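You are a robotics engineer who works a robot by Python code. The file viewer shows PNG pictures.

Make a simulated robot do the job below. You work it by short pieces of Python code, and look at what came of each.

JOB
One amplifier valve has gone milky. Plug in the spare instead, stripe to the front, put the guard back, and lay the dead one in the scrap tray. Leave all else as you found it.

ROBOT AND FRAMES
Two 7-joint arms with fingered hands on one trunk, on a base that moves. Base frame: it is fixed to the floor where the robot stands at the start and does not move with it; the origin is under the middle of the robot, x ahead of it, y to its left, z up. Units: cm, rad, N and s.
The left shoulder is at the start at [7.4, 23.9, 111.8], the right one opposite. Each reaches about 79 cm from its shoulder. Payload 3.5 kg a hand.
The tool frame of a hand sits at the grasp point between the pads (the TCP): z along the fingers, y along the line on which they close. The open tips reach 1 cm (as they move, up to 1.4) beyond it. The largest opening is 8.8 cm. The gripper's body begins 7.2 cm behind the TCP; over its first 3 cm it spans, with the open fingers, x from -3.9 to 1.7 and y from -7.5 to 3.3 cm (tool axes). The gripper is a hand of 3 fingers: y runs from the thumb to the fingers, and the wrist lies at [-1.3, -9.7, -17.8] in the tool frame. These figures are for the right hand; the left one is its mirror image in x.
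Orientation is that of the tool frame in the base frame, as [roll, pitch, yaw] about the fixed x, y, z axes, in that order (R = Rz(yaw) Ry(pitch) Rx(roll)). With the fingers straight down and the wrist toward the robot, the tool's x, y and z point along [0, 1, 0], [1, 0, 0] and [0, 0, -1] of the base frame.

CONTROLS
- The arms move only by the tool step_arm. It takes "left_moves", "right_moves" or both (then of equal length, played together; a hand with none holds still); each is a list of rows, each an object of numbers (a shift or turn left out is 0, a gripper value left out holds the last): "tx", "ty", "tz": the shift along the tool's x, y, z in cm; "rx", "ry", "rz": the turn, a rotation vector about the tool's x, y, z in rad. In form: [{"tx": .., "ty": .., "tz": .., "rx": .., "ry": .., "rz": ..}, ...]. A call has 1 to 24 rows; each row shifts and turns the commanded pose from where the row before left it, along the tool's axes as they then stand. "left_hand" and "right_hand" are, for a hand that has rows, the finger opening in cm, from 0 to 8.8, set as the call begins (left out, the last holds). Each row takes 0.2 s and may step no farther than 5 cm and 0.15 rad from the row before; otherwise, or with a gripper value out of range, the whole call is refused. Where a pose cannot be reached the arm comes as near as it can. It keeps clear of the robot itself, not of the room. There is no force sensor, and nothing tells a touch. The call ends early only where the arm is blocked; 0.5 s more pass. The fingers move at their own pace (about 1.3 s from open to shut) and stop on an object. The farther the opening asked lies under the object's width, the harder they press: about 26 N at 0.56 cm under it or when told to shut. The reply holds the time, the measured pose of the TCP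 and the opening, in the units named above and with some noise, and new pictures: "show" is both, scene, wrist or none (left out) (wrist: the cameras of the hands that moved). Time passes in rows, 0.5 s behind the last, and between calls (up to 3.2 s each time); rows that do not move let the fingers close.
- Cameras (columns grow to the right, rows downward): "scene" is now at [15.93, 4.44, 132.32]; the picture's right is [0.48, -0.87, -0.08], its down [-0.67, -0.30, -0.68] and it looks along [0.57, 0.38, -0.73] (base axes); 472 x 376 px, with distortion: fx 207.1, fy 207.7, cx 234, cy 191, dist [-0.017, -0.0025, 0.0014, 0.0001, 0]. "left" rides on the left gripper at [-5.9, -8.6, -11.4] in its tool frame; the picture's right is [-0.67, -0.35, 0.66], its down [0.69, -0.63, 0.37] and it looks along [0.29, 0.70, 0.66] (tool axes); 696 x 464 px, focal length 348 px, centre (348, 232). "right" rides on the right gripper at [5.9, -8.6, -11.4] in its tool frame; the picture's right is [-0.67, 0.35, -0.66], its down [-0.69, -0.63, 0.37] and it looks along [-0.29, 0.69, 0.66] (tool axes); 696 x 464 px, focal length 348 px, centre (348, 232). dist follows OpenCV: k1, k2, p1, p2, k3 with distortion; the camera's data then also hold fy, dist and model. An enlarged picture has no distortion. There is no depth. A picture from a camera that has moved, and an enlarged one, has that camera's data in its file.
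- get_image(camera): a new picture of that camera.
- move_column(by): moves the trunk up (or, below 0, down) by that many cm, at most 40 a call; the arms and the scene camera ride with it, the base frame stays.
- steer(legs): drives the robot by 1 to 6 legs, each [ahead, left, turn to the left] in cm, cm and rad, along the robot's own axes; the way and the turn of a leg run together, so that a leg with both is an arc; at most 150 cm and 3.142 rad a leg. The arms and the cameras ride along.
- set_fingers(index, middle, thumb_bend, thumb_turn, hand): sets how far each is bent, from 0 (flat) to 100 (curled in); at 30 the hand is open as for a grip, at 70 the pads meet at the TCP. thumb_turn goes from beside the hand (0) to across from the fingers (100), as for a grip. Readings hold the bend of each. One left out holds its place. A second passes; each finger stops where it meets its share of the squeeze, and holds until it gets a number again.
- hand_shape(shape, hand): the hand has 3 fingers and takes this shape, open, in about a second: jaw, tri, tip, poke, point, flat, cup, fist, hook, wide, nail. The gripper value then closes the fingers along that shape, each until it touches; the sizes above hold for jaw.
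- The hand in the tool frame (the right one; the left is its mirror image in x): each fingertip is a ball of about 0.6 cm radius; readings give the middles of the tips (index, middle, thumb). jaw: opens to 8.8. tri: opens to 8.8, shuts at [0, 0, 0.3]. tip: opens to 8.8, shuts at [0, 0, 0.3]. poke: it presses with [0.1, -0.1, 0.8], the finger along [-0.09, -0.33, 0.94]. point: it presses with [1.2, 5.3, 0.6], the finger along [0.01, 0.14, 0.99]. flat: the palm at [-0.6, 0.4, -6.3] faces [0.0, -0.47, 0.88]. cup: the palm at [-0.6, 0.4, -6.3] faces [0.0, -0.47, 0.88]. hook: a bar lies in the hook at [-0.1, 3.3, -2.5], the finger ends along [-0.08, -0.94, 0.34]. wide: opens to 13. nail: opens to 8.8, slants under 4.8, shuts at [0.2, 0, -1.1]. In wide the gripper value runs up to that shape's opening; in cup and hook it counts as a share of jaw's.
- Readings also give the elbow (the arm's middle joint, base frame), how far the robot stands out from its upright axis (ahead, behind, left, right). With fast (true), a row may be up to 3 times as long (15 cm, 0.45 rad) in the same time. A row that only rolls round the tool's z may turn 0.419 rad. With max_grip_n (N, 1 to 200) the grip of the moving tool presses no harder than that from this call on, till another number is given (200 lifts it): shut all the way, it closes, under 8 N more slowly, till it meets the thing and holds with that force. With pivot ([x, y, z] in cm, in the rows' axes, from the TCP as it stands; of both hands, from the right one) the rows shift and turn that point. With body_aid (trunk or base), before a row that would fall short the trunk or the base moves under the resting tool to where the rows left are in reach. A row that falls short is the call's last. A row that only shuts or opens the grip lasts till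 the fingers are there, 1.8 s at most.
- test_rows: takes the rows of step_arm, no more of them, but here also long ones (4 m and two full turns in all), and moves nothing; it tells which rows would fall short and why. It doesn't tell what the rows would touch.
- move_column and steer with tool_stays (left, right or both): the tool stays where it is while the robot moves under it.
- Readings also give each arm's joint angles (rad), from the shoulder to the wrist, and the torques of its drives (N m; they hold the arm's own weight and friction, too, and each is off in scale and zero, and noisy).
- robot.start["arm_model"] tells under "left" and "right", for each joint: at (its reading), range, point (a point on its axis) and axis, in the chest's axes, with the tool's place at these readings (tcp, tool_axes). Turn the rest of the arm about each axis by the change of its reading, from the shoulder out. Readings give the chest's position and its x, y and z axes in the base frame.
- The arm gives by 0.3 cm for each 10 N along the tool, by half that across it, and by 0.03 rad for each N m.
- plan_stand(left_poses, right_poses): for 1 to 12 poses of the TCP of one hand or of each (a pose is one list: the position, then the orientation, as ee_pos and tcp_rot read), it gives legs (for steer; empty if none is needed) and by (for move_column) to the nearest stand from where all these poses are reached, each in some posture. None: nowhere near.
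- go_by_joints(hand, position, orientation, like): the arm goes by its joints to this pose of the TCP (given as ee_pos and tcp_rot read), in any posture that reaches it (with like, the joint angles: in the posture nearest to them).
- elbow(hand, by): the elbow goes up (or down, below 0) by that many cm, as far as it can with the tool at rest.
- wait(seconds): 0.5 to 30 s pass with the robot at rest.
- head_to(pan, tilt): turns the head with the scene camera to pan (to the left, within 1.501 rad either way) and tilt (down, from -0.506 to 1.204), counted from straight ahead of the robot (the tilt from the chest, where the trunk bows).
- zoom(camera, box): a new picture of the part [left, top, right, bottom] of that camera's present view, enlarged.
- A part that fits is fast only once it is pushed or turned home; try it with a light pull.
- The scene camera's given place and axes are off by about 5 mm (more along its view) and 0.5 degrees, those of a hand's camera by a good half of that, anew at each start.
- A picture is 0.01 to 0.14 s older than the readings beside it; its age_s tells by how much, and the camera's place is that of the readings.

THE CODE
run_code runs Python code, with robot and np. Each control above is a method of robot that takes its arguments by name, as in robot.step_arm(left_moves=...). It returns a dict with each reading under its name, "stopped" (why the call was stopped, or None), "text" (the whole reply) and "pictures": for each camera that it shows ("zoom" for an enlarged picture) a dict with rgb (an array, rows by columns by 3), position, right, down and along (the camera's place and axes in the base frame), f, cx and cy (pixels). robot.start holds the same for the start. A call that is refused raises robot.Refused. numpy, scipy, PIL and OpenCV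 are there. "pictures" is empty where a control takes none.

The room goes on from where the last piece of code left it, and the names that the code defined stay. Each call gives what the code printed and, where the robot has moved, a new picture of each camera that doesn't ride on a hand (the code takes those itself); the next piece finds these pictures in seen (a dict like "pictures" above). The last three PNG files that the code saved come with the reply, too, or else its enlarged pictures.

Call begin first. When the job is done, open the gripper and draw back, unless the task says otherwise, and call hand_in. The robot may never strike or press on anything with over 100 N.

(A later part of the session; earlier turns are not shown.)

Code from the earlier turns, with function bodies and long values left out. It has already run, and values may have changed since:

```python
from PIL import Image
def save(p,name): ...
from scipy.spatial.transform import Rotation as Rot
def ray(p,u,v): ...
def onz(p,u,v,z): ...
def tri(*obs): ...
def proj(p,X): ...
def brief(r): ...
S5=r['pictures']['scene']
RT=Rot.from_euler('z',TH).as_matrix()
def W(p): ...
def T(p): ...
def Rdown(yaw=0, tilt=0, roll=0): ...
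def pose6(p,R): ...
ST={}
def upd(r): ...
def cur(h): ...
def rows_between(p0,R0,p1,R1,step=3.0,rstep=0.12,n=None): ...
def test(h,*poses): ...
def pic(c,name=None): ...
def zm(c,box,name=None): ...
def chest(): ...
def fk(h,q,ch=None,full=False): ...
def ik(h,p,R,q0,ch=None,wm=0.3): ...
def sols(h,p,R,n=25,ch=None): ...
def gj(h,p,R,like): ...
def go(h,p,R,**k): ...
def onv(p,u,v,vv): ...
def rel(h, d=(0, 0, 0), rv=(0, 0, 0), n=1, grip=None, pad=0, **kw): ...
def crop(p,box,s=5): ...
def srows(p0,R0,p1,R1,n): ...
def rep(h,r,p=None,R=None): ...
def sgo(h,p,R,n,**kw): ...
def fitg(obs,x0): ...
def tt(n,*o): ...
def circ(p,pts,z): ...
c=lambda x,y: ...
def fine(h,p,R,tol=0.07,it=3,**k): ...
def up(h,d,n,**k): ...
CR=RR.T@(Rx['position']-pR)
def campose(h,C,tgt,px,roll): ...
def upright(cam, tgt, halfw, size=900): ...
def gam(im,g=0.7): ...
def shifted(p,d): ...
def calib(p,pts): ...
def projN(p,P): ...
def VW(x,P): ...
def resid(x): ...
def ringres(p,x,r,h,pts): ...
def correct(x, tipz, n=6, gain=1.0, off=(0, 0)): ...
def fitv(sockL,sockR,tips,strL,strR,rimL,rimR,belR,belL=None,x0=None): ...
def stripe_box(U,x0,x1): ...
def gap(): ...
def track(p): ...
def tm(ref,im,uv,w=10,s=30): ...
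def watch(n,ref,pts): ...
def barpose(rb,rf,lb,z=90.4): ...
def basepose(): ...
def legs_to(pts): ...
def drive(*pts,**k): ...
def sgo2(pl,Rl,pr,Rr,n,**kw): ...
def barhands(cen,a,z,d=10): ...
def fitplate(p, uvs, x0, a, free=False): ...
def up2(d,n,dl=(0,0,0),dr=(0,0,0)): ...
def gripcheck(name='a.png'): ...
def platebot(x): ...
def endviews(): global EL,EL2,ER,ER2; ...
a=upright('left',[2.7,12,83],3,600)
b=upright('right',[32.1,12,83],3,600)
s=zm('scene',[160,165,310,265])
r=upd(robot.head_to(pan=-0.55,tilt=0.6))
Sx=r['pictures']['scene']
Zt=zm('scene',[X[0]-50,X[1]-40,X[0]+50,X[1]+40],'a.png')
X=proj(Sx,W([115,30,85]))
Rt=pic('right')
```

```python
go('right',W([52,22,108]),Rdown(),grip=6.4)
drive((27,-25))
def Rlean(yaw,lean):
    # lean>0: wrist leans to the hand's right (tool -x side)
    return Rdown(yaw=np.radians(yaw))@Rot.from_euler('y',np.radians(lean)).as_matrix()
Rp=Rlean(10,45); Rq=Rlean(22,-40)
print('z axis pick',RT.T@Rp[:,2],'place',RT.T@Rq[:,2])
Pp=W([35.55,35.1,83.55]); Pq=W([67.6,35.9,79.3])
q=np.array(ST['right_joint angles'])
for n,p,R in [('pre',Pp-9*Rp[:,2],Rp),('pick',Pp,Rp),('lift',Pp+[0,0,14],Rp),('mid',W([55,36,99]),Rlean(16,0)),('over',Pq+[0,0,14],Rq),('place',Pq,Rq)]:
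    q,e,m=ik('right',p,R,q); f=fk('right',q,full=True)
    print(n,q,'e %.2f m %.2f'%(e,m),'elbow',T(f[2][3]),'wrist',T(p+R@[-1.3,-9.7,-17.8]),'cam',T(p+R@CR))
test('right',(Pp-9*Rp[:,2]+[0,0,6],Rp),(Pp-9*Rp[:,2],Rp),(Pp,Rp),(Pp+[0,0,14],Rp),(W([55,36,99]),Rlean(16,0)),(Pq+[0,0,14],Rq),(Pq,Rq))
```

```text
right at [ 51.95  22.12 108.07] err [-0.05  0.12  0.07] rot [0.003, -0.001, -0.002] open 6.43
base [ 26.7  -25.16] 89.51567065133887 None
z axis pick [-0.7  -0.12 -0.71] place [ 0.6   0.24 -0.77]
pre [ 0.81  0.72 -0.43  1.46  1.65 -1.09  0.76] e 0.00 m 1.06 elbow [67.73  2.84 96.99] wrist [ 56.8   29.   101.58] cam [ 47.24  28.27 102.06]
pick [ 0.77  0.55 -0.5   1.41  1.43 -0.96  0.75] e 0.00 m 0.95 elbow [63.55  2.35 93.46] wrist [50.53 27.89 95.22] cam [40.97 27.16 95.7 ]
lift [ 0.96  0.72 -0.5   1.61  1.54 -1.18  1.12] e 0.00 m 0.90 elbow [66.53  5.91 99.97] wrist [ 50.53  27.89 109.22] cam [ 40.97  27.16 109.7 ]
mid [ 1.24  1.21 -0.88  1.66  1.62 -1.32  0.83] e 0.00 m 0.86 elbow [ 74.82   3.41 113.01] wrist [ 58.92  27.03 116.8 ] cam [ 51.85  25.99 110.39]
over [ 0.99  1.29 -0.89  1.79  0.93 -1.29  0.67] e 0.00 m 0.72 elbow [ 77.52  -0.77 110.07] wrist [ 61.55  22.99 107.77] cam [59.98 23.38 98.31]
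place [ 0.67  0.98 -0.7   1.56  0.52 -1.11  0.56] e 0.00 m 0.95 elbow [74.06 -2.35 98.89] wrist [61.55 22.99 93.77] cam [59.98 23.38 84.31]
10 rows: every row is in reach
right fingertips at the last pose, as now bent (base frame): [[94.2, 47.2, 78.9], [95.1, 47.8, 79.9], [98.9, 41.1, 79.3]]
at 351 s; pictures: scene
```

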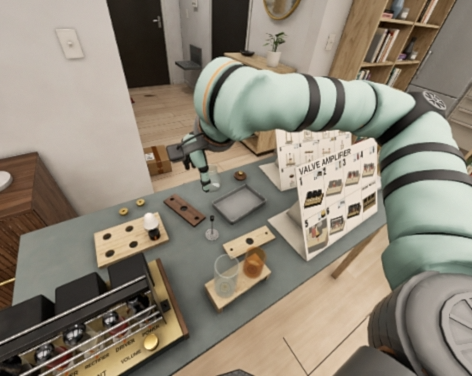

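```python
def segd(a,b,c_,d):
    t=np.linspace(0,1,41)[:,None]; P=a+(b-a)*t; Q=c_+(d-c_)*t
    return np.linalg.norm(P[:,None]-Q[None],axis=2).min()
OBS={'card edge':([73.9,5.25,77],[74.75,21.6,101.5]),'card top':([74.75,21.6,101.5],[110,22,101.5]),'plunger':([52,28.3,77],[52,28.3,85.8]),'glass':([46,7,77],[46,7,89]),'amber':([55,8,77],[55,8,87]),'guard':([31,8.4,96],[31,15.5,96])}
def clear():
    p,R=cur('right'); w=T(p+R@[-1.3,-9.7,-17.8]); e=T(ST['right_elbow']); b=T(p+R@[-1.1,-2.1,-8.5]); cam=T(p+R@CR)
    print('  elbow',e,{k:[round(segd(x,y,np.array(a,float),np.array(c_,float)),1) for x,y in((e,w),(w,b),(cam,cam))] for k,(a,c_) in OBS.items()})
drive((21,-27))
clear()
go('right',Pp-9*Rp[:,2]+[0,0,8],Rp,step=2.5,rstep=0.1); clear()
go('right',Pp-9*Rp[:,2],Rp,step=2); clear()
Rd=pic('right','a.png')
r=upd(robot.head_to(pan=-0.35,tilt=0.65))
```

```text
base [ 21.05 -27.02] 89.85944532841737 None
  elbow [ 66.5   -0.74 123.35] {'card edge': [np.float64(32.3), np.float64(37.2), np.float64(45.7)], 'card top': [np.float64(32.3), np.float64(37.2), np.float64(45.7)], 'plunger': [np.float64(44.9), np.float64(34.4), np.float64(41.8)], 'glass': [np.float64(36.2), np.float64(30.1), np.float64(32.9)], 'amber': [np.float64(37.6), np.float64(34.2), np.float64(38.7)], 'guard': [np.float64(31.6), np.float64(23.0), np.float64(23.6)]}
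right at [42.11 36.15 97.9 ] err [ 0.29 -0.06 -0.01] rot [-0.004, -0.002, 0.001] open 6.54
  elbow [ 66.12   0.6  108.56] {'card edge': [np.float64(16.5), np.float64(20.8), np.float64(29.3)], 'card top': [np.float64(16.5), np.float64(20.8), np.float64(29.3)], 'plunger': [np.float64(24.4), np.float64(18.9), np.float64(24.7)], 'glass': [np.float64(26.4), np.float64(31.4), np.float64(30.0)], 'amber': [np.float64(23.5), np.float64(30.8), np.float64(31.6)], 'guard': [np.float64(31.9), np.float64(27.8), np.float64(25.2)]}
right at [41.94 36.39 89.65] err [ 0.12  0.19 -0.26] rot [-0.0, 0.002, 0.005] open 6.54
  elbow [ 64.57   0.32 103.82] {'card edge': [np.float64(15.1), np.float64(19.4), np.float64(28.2)], 'card top': [np.float64(15.3), np.float64(19.4), np.float64(28.2)], 'plunger': [np.float64(16.3), np.float64(11.9), np.float64(16.6)], 'glass': [np.float64(21.4), np.float64(27.6), np.float64(25.0)], 'amber': [np.float64(17.5), np.float64(25.7), np.float64(26.4)], 'guard': [np.float64(29.2), np.float64(27.0), np.float64(21.7)]}
at 357 s; pictures: scene, a.png
```

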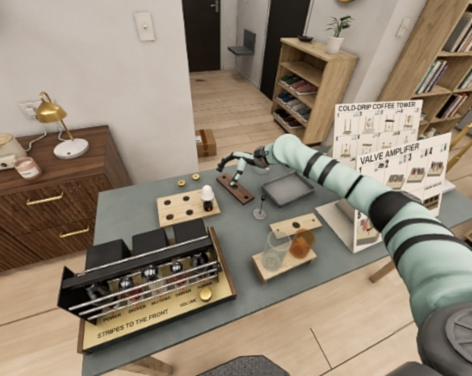

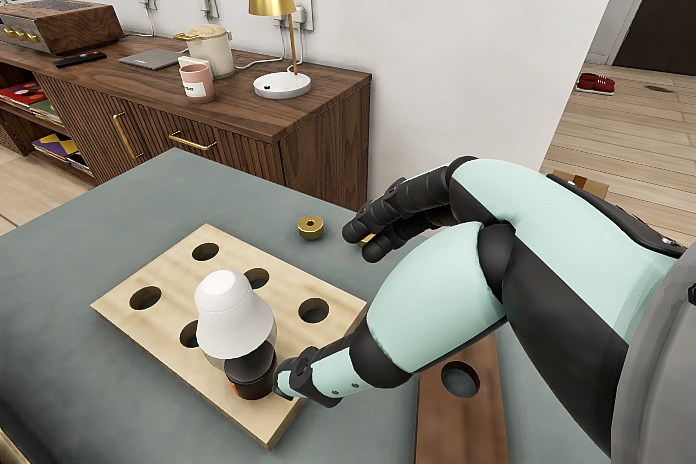

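```python
def clear():
    p,R=cur('right'); w=T(p+R@[-1.3,-9.7,-17.8]); e=T(ST['right_elbow']); b=T(p+R@[-1.1,-2.1,-8.5]); cam=T(p+R@CR)
    print('  elbow',e,{k:[round(float(segd(x,y,np.array(a,float),np.array(c_,float))),1) for x,y in((e,w),(w,b),(cam,cam))] for k,(a,c_) in OBS.items()})
t1=tt('top',(Rd,218,282),(Rt,84,88)); t2=T(onz(Rd,218,282,88.15)); print(t2)
ax=(t1+t2)/2
Pp=W([ax[0]+0.14,ax[1]+0.02,83.55])
go('right',Pp-4*Rp[:,2],Rp,step=1.2); clear()
a=pic('right')
go('right',Pp,Rp,step=1.0); clear()
b=pic('right'); Image.fromarray(np.hstack([a['rgb'],b['rgb']])).save('a.png')
zm('scene',[180,160,290,240],'b.png')
```

```text
top [35.73 34.76 88.2 ] [0.19, 0.19]
[35.51 34.96 88.15]
right at [38.15 35.56 86.47] err [-0.39  0.19  0.09] rot [0.002, 0.002, 0.003] open 6.54
  elbow [ 63.22   0.39 101.91] {'card edge': [17.1, 22.9, 31.8], 'card top': [18.1, 22.9, 31.8], 'plunger': [12.3, 10.0, 15.3], 'glass': [18.0, 24.3, 22.9], 'amber': [14.5, 23.3, 25.5], 'guard': [25.4, 24.1, 17.7]}
right at [35.94 34.9  83.6 ] err [0.18 0.02 0.05] rot [0.003, 0.004, 0.004] open 6.54
  elbow [ 62.     0.49 100.71] {'card edge': [18.2, 25.2, 34.1], 'card top': [20.0, 25.3, 34.2], 'plunger': [9.5, 8.3, 14.5], 'glass': [15.5, 22.2, 21.5], 'amber': [12.3, 21.7, 24.9], 'guard': [23.1, 22.5, 15.5]}
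at 360 s; pictures: scene, a.png, b.png
```

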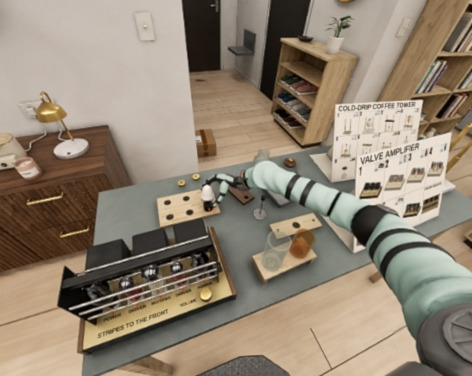

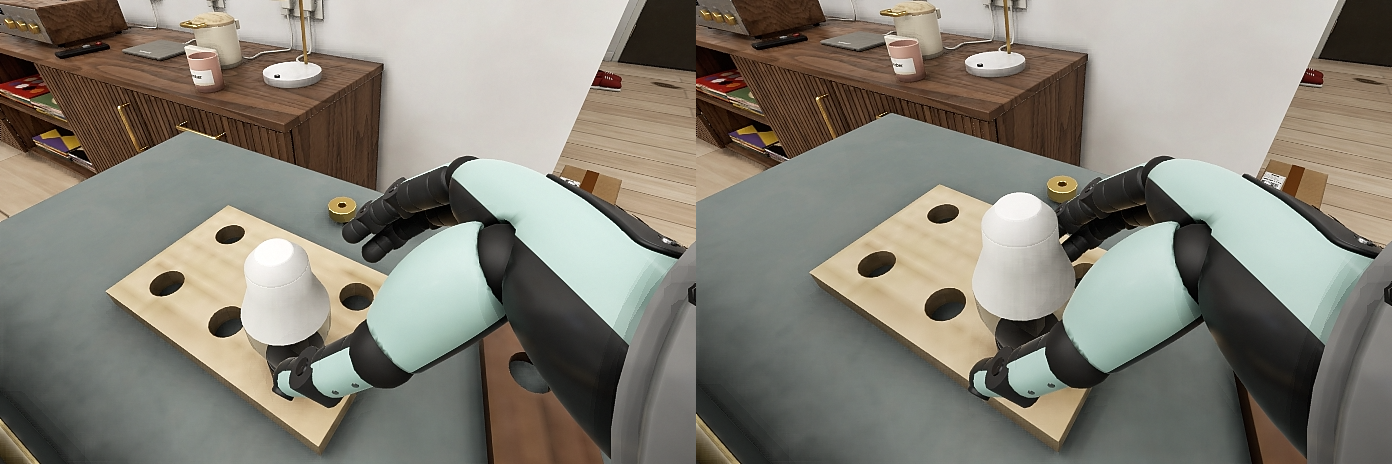

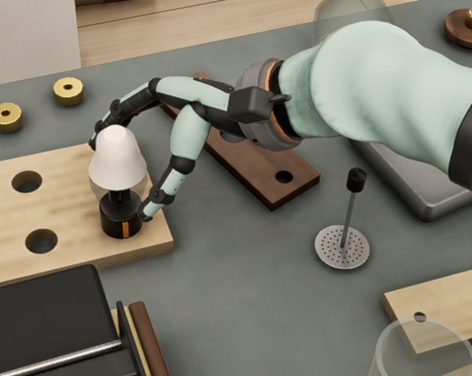

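```python
t3=T(onz(b,324,206,88.15)); t4=T(onz(a,271,250,88.15)); print(t3,t4); tt('top',(b,324,206),(Rd,218,282))
cb=circ(b,[(277,280),(290,305),(320,318),(355,313),(378,280)],84.3); print(cb)
p,R=cur('right'); tips=np.array([T(p+R@np.array(f)) for f in ST['right_fingertips']]); print(tips)
mid=((tips[0]+tips[1])/2+tips[2])/2; print('mid',mid)
d=np.r_[(t3[:2]+cb[:2])/2-mid[:2],0]; print('shift',d)
if np.linalg.norm(d)<0.8:
    up('right',d,2)
    r=upd(robot.step_arm(right_moves=[dict(tx=0.)]*8,right_hand=0,max_grip_n=20)); rep('right',r); print(r['right_fingertips'])
pic('right','a.png'); zm('scene',[180,160,260,220],'b.png')
```

```text
[35.39 35.19 88.15] [35.43 35.05 88.15]
top [35.66 34.86 88.42] [0.06, 0.06]
[35.36 35.2   2.19  0.05]
[[34.74 38.6  83.77]
 [35.7  38.73 82.69]
 [36.48 31.08 83.27]]
mid [35.85 34.87 83.25]
shift [-0.48  0.32  0.  ]
right t 360.9 at [35.6  35.21 83.55] open 6.54 
   tq [11.37, 6.17, 6.63, 2.19, 0.11, 0.32, -0.08]
right t 363.8 at [35.61 35.22 83.53] open 3.37 
[[0.58, 2.15, 0.36], [-0.99, 2.23, 0.37], [0.11, -2.69, 0.28]]
at 364 s; pictures: scene, a.png, b.png
```

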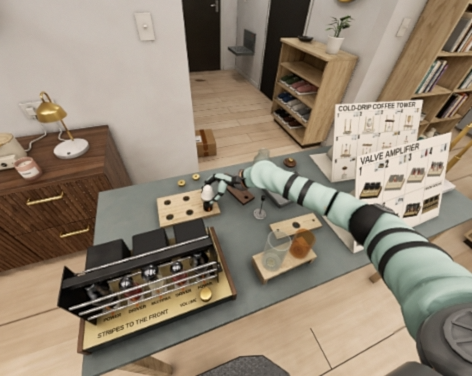

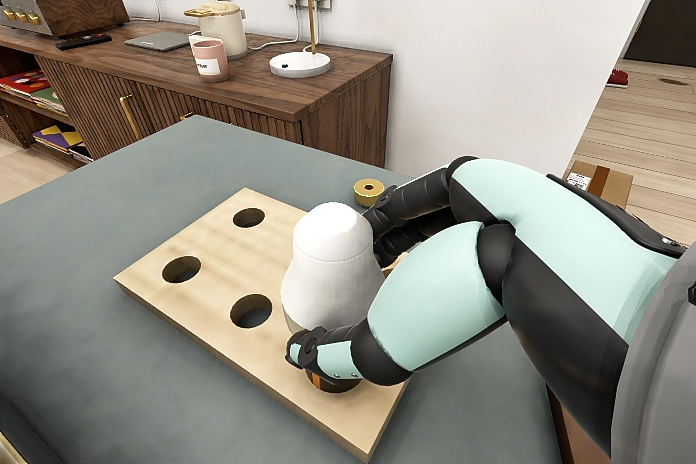

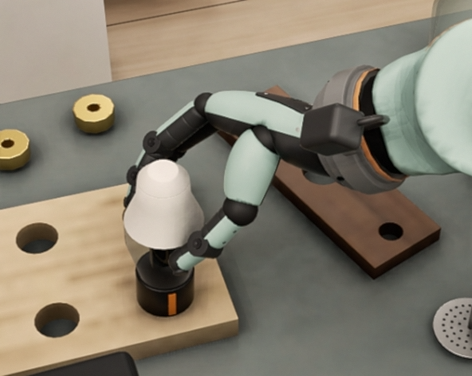

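```python
V0=pic('right')
up('right',(0,0,2.5),6); print(ST['right_fingertips'])
V1=pic('right')
up('right',(0,0,10),8); print(ST['right_fingertips']); clear()
V2=pic('right')
Image.fromarray(np.hstack([crop(v,(250,180,450,410),2) for v in(V0,V1,V2)])).save('a.png')
```

```text
right t 365.3 at [35.36 35.09 86.1 ] open 3.37 
   tq [11.24, 5.76, 7.98, 1.71, 0.19, 0.34, -0.07]
[[0.58, 2.15, 0.36], [-0.99, 2.23, 0.37], [0.11, -2.69, 0.28]]
right t 367.4 at [35.16 35.02 96.  ] open 3.36 
   tq [10.89, 6.42, 8.51, 1.3, 0.05, 0.46, -0.04]
[[0.58, 2.15, 0.36], [-0.99, 2.23, 0.37], [0.11, -2.69, 0.28]]
  elbow [ 64.57   1.57 107.2 ] {'card edge': [19.5, 26.1, 35.2], 'card top': [19.5, 26.1, 35.2], 'plunger': [21.9, 19.1, 25.1], 'glass': [22.9, 28.1, 28.2], 'amber': [21.0, 28.9, 31.9], 'guard': [25.5, 22.3, 19.3]}
at 367 s; pictures: scene, a.png
```

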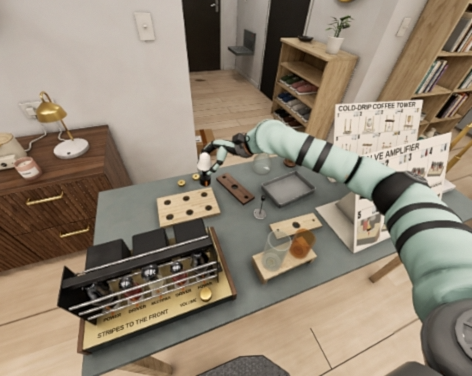

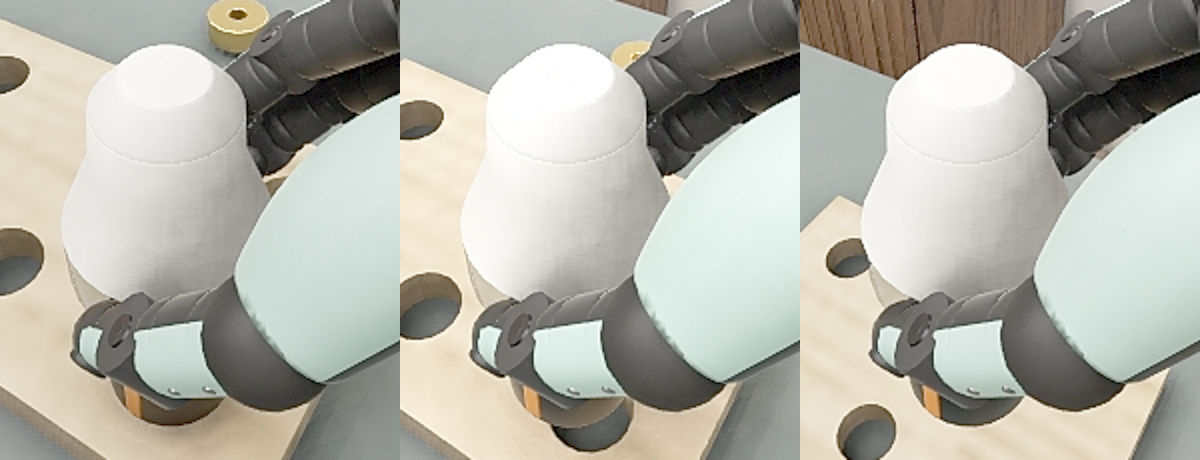

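```python
sgo('right',W([55,36,97]),Rlean(16,0),16); clear()
Pq=W([66.5,35.6,79.15])
sgo('right',W([62,35.8,94]),Rq,14); clear()
sgo('right',Pq+[0,0,11],Rq,8); clear()
V3=pic('right','a.png'); print(ST['right_fingertips'])
```

```text
right t 371.0 at [55.31 36.09 97.15] err [0.31 0.09 0.15] rot [-0.003, -0.003, -0.007] open 3.36 
  elbow [ 68.22  -1.25 114.05] {'card edge': [18.6, 21.0, 24.2], 'card top': [18.6, 21.0, 24.2], 'plunger': [30.1, 21.3, 22.9], 'glass': [31.6, 33.8, 28.0], 'amber': [29.1, 32.4, 28.3], 'guard': [35.7, 33.5, 26.7]}
right t 374.4 at [61.82 35.86 94.  ] err [-0.18  0.06  0.  ] rot [0.001, 0.003, 0.004] open 3.36 
  elbow [ 69.81  -2.87 112.8 ] {'card edge': [18.1, 18.9, 20.6], 'card top': [18.1, 18.9, 20.7], 'plunger': [23.6, 17.1, 14.3], 'glass': [26.3, 27.0, 20.8], 'amber': [24.4, 26.1, 19.5], 'guard': [28.8, 28.8, 24.7]}
right t 376.3 at [66.47 35.41 90.3 ] err [-0.03 -0.19  0.15] rot [0.003, 0.004, 0.004] open 3.29 
  elbow [ 70.97  -4.77 111.79] {'card edge': [13.8, 14.0, 16.3], 'card top': [13.8, 14.0, 17.1], 'plunger': [21.6, 16.4, 13.0], 'glass': [25.9, 26.4, 21.4], 'amber': [22.5, 23.5, 17.5], 'guard': [31.6, 31.6, 28.9]}
[[0.58, 2.15, 0.36], [-0.99, 2.23, 0.37], [0.17, -2.73, 0.22]]
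at 376 s; pictures: scene, a.png
```

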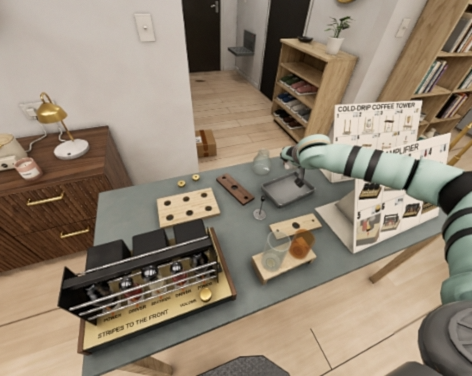

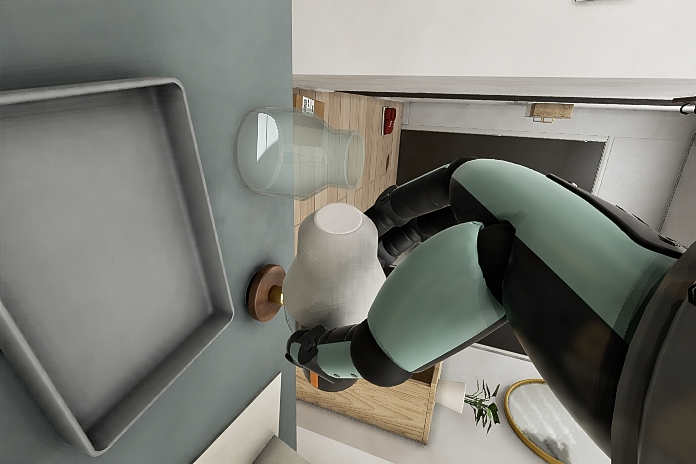

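```python
c1=tt('BL',(V3,181,82),(Zt,100,178)); c2=tt('BR',(V3,232,316),(Zt,268,91)); c3=tt('FR',(V3,96,453),(Zt,361,166)); tt('floor BR',(V3,209,311),(Zt,267,109))
print('centre',(c1+c3)/2)
sgo('right',Pq+[0,0,5.5],Rq,7); clear()
sgo('right',Pq+[0,0,2.3],Rq,6); clear()
V4=pic('right','a.png'); zm('scene',[240,150,340,230],'b.png')
```

```text
BL [57.96 39.73 78.81] [0.09, 0.09]
BR [76.19 44.03 77.4 ] [0.09, 0.09]
FR [77.49 31.61 78.23] [0.24, 0.24]
floor BR [76.59 44.4  74.65] [0.16, 0.16]
centre [67.72 35.67 78.52]
right t 378.0 at [66.76 35.74 84.48] err [ 0.26  0.14 -0.17] rot [-0.0, -0.005, -0.006] open 3.28 
  elbow [ 69.75  -4.4  108.4 ] {'card edge': [12.6, 14.3, 17.4], 'card top': [13.1, 14.5, 19.9], 'plunger': [16.6, 13.1, 9.4], 'glass': [22.7, 23.7, 20.8], 'amber': [18.2, 19.8, 16.0], 'guard': [30.6, 30.6, 29.8]}
right t 379.5 at [66.38 35.66 81.43] err [-0.12  0.06 -0.02] rot [0.001, -0.004, 0.005] open 3.28 
  elbow [ 69.19  -4.   107.18] {'card edge': [12.4, 14.8, 18.3], 'card top': [13.7, 15.5, 22.0], 'plunger': [14.2, 11.3, 8.6], 'glass': [21.2, 22.3, 20.6], 'amber': [16.1, 18.0, 15.6], 'guard': [30.2, 30.2, 30.4]}
at 380 s; pictures: scene, a.png, b.png
```

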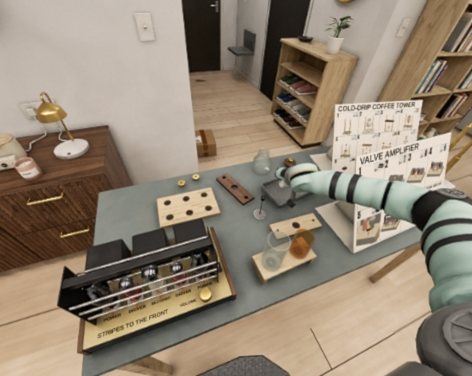

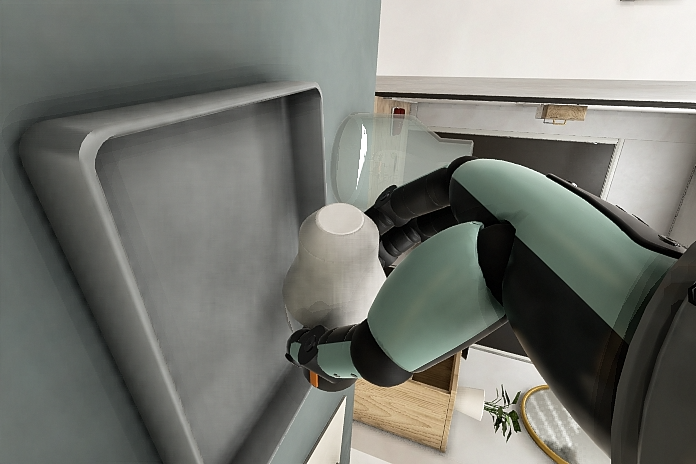

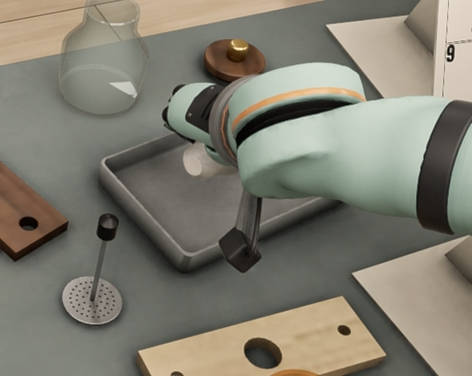

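```python
tt('BL',(V3,181,82),(V4,317,85)); tt('floor BL',(V3,156,87),(V4,285,97))
up('right',(0,0,-1.5),5)
ims=[]
for i in range(6):
    z0=T(cur('right')[0])[2]; tq0=np.array(ST['right_joint torques'])
    r=up('right',(0,0,-0.25),2); tq=np.array(r['right_joint torques'])
    if i==0: base_tq=tq0
    ims.append(crop(pic('right'),(230,180,430,410),2))
    if base_tq[0]-tq[0]>1.3 and abs(base_tq[5]-tq[5])+abs(base_tq[4]-tq[4])>0.2: print('contact'); break
Image.fromarray(np.hstack(ims[-3:])).save('a.png'); clear()
```

```text
BL [57.79 40.46 77.95] [0.1, 0.1]
floor BL [58.28 40.2  76.22] [0.06, 0.06]
right t 380.8 at [66.41 35.55 80.08] open 3.28 
   tq [9.5, 7.66, 7.72, 0.7, -0.31, 0.08, -0.06]
right t 381.4 at [66.28 35.48 79.73] open 3.28 
   tq [9.29, 7.62, 7.84, 0.83, -0.34, 0.01, -0.06]
right t 382.3 at [66.32 35.46 79.45] open 3.28 
   tq [9.11, 7.56, 8.12, 0.82, -0.3, -0.05, -0.07]
right t 382.8 at [66.49 35.56 79.08] open 3.28 
   tq [9.19, 7.87, 7.84, 1.03, -0.31, -0.03, -0.03]
right t 384.1 at [66.55 35.63 78.88] open 3.28 
   tq [9.61, 8.08, 7.55, 0.6, -0.32, 0.07, -0.04]
right t 384.9 at [66.39 35.61 78.62] open 3.28 
   tq [8.73, 7.34, 7.42, 0.39, -0.33, 0.02, -0.04]
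right t 385.4 at [66.44 35.54 78.63] open 3.28 
   tq [8.84, 7.69, 6.57, 0.5, -0.1, -0.02, -0.05]
  elbow [ 68.42  -3.74 104.99] {'card edge': [12.1, 15.3, 19.1], 'card top': [14.6, 16.7, 24.0], 'plunger': [12.4, 10.3, 8.6], 'glass': [19.9, 21.6, 20.5], 'amber': [14.1, 16.7, 15.5], 'guard': [30.3, 30.3, 31.4]}
at 385 s; pictures: scene, a.png
```

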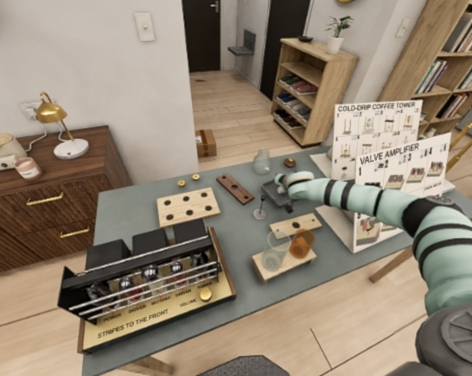

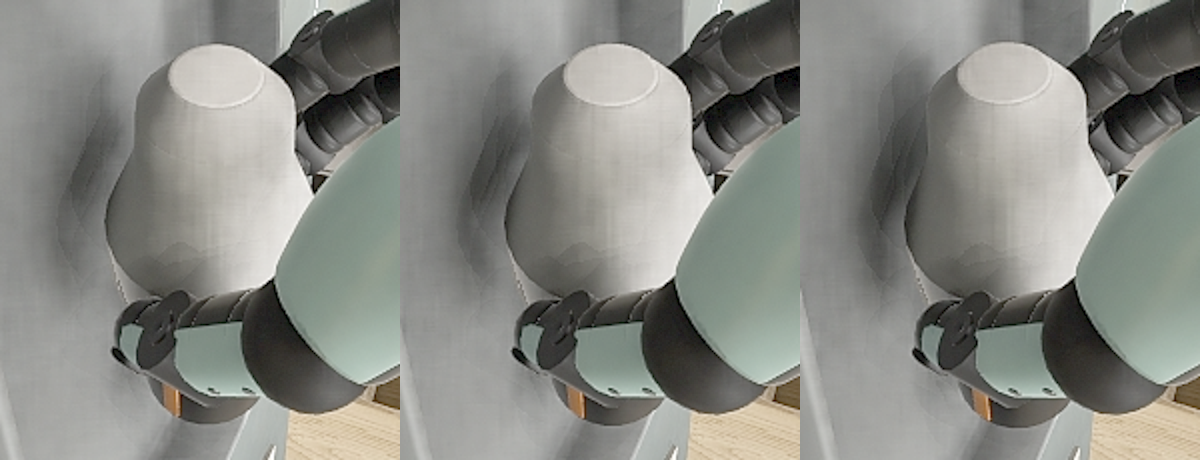

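```python
r=upd(robot.step_arm(right_moves=[dict(tx=0.)]*6,right_hand=5.6)); rep('right',r)
a=pic('right')
up('right',(0,0,4),6); up('right',(-2,0,9),6); clear()
b=pic('right'); Image.fromarray(np.hstack([a['rgb'],b['rgb']])).save('a.png')
```

```text
right t 387.7 at [66.62 35.61 78.51] open 5.47 
right t 389.3 at [66.57 35.65 82.55] open 5.47 
   tq [9.47, 7.37, 7.34, 0.7, -0.25, 0.1, -0.13]
right t 390.8 at [64.57 35.57 91.5 ] open 5.47 
   tq [9.71, 7.11, 8.14, 0.2, -0.3, 0.09, -0.09]
  elbow [ 70.25  -4.17 112.07] {'card edge': [15.6, 16.0, 18.1], 'card top': [15.6, 16.0, 18.5], 'plunger': [21.9, 16.2, 12.9], 'glass': [25.6, 26.2, 20.8], 'amber': [22.9, 24.2, 17.9], 'guard': [30.1, 30.1, 27.1]}
at 391 s; pictures: scene, a.png
```

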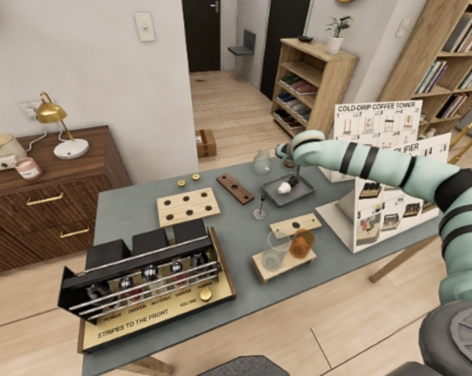

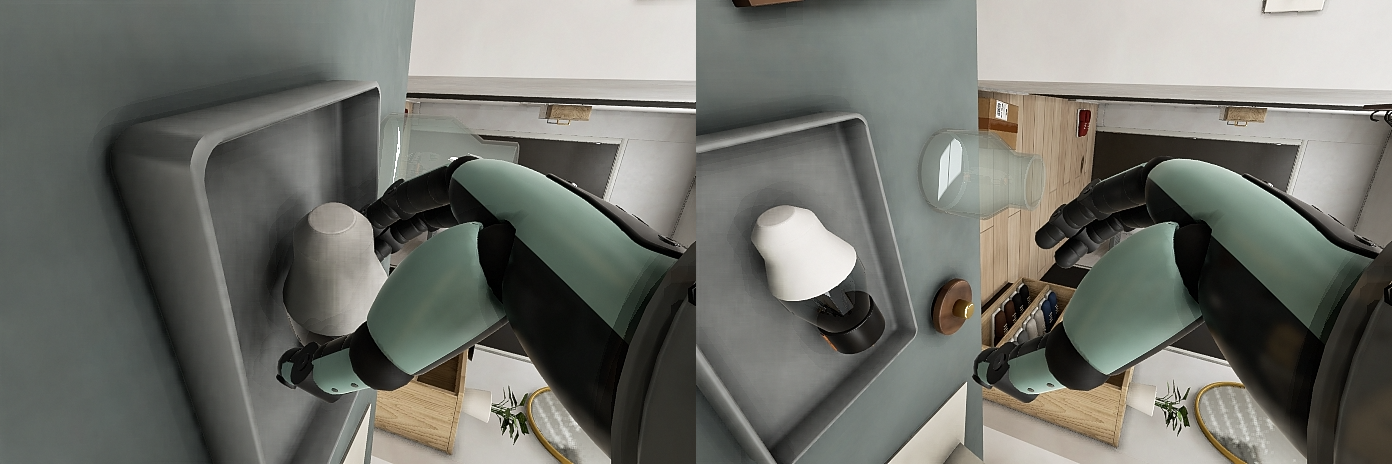

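```python
go('right',W([56,32,104]),Rq,step=2.5); clear()
go('right',W([48,22,112]),Rdown(),step=2.5,grip=8.8); clear()
p,R=cur('left'); go('left',p+[0,0,4],R,grip=8.8)
drive((25,-50))
r=upd(robot.move_column(by=8))
r=upd(robot.wait(seconds=3))
r=upd(robot.head_to(pan=-0.1,tilt=0.7)); SF=r['pictures']['scene']
print(T(cur('left')[0]),T(cur('right')[0]))
X=proj(SF,W([17.4,14,86])); zm('scene',[X[0]-58,X[1]-46,X[0]+58,X[1]+46],'a.png')
X=proj(SF,W([58,30,78])); zm('scene',[X[0]-60,X[1]-48,X[0]+60,X[1]+48],'b.png')
u=upright('scene',[25,12,86],8,700); Image.fromarray(gam(u['rgb'],0.8)).save('c.png')
```

```text
right at [ 56.06  32.09 103.75] err [ 0.06  0.09 -0.25] rot [-0.005, -0.002, -0.002] open 5.47
  elbow [ 69.19  -2.08 116.9 ] {'card edge': [25.6, 25.1, 27.4], 'card top': [25.6, 25.1, 27.4], 'plunger': [33.8, 25.2, 24.9], 'glass': [31.0, 31.1, 23.6], 'amber': [30.9, 31.6, 25.6], 'guard': [29.5, 28.8, 22.0]}
right at [ 47.69  22.   112.24] err [-0.31  0.    0.24] rot [0.004, 0.007, -0.005] open 8.78
  elbow [ 69.97  -5.59 123.03] {'card edge': [34.0, 32.3, 40.5], 'card top': [34.0, 32.3, 40.5], 'plunger': [47.0, 36.1, 41.9], 'glass': [39.9, 34.3, 35.4], 'amber': [39.9, 36.3, 39.2], 'guard': [38.5, 30.8, 29.7]}
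left at [ -3.5   17.37 111.82] err [ 0.16 -0.14 -0.1 ] rot [0.002, 0.0, -0.0] open 8.06
base [ 25.03 -50.14] 89.63026221036503 None
[  0.45  -5.68 119.91] [ 51.95  -1.23 120.29]
at 405 s; pictures: scene, a.png, b.png, c.png
```

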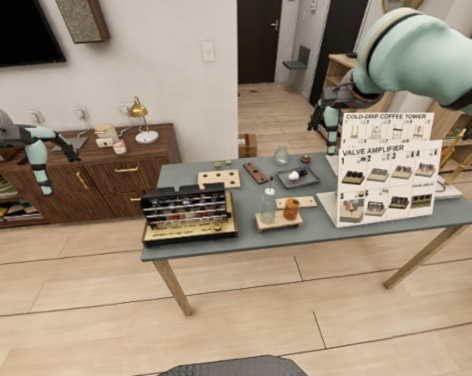

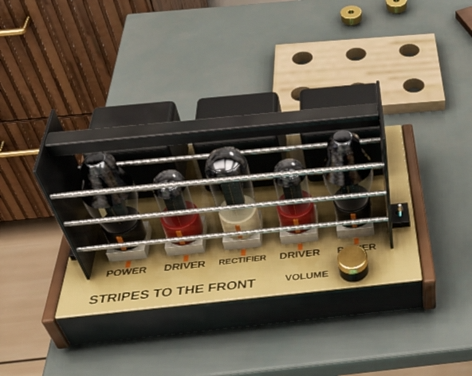

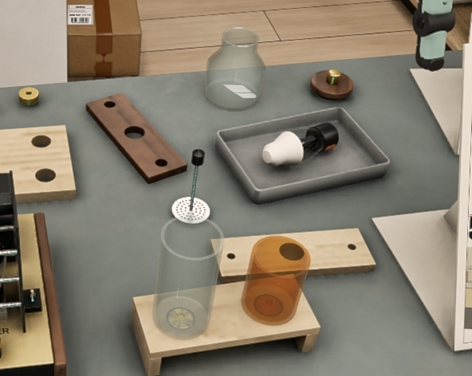

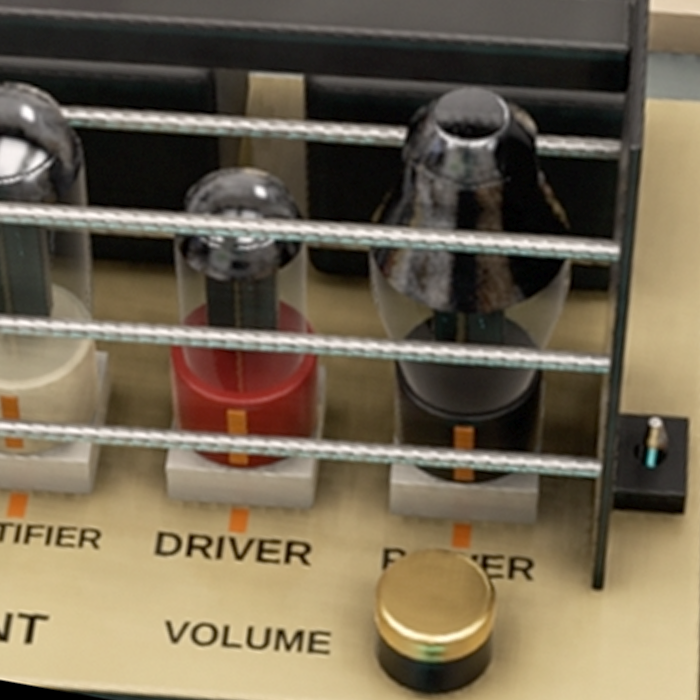

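Request:
hand_in()

```text
Handed in.
```

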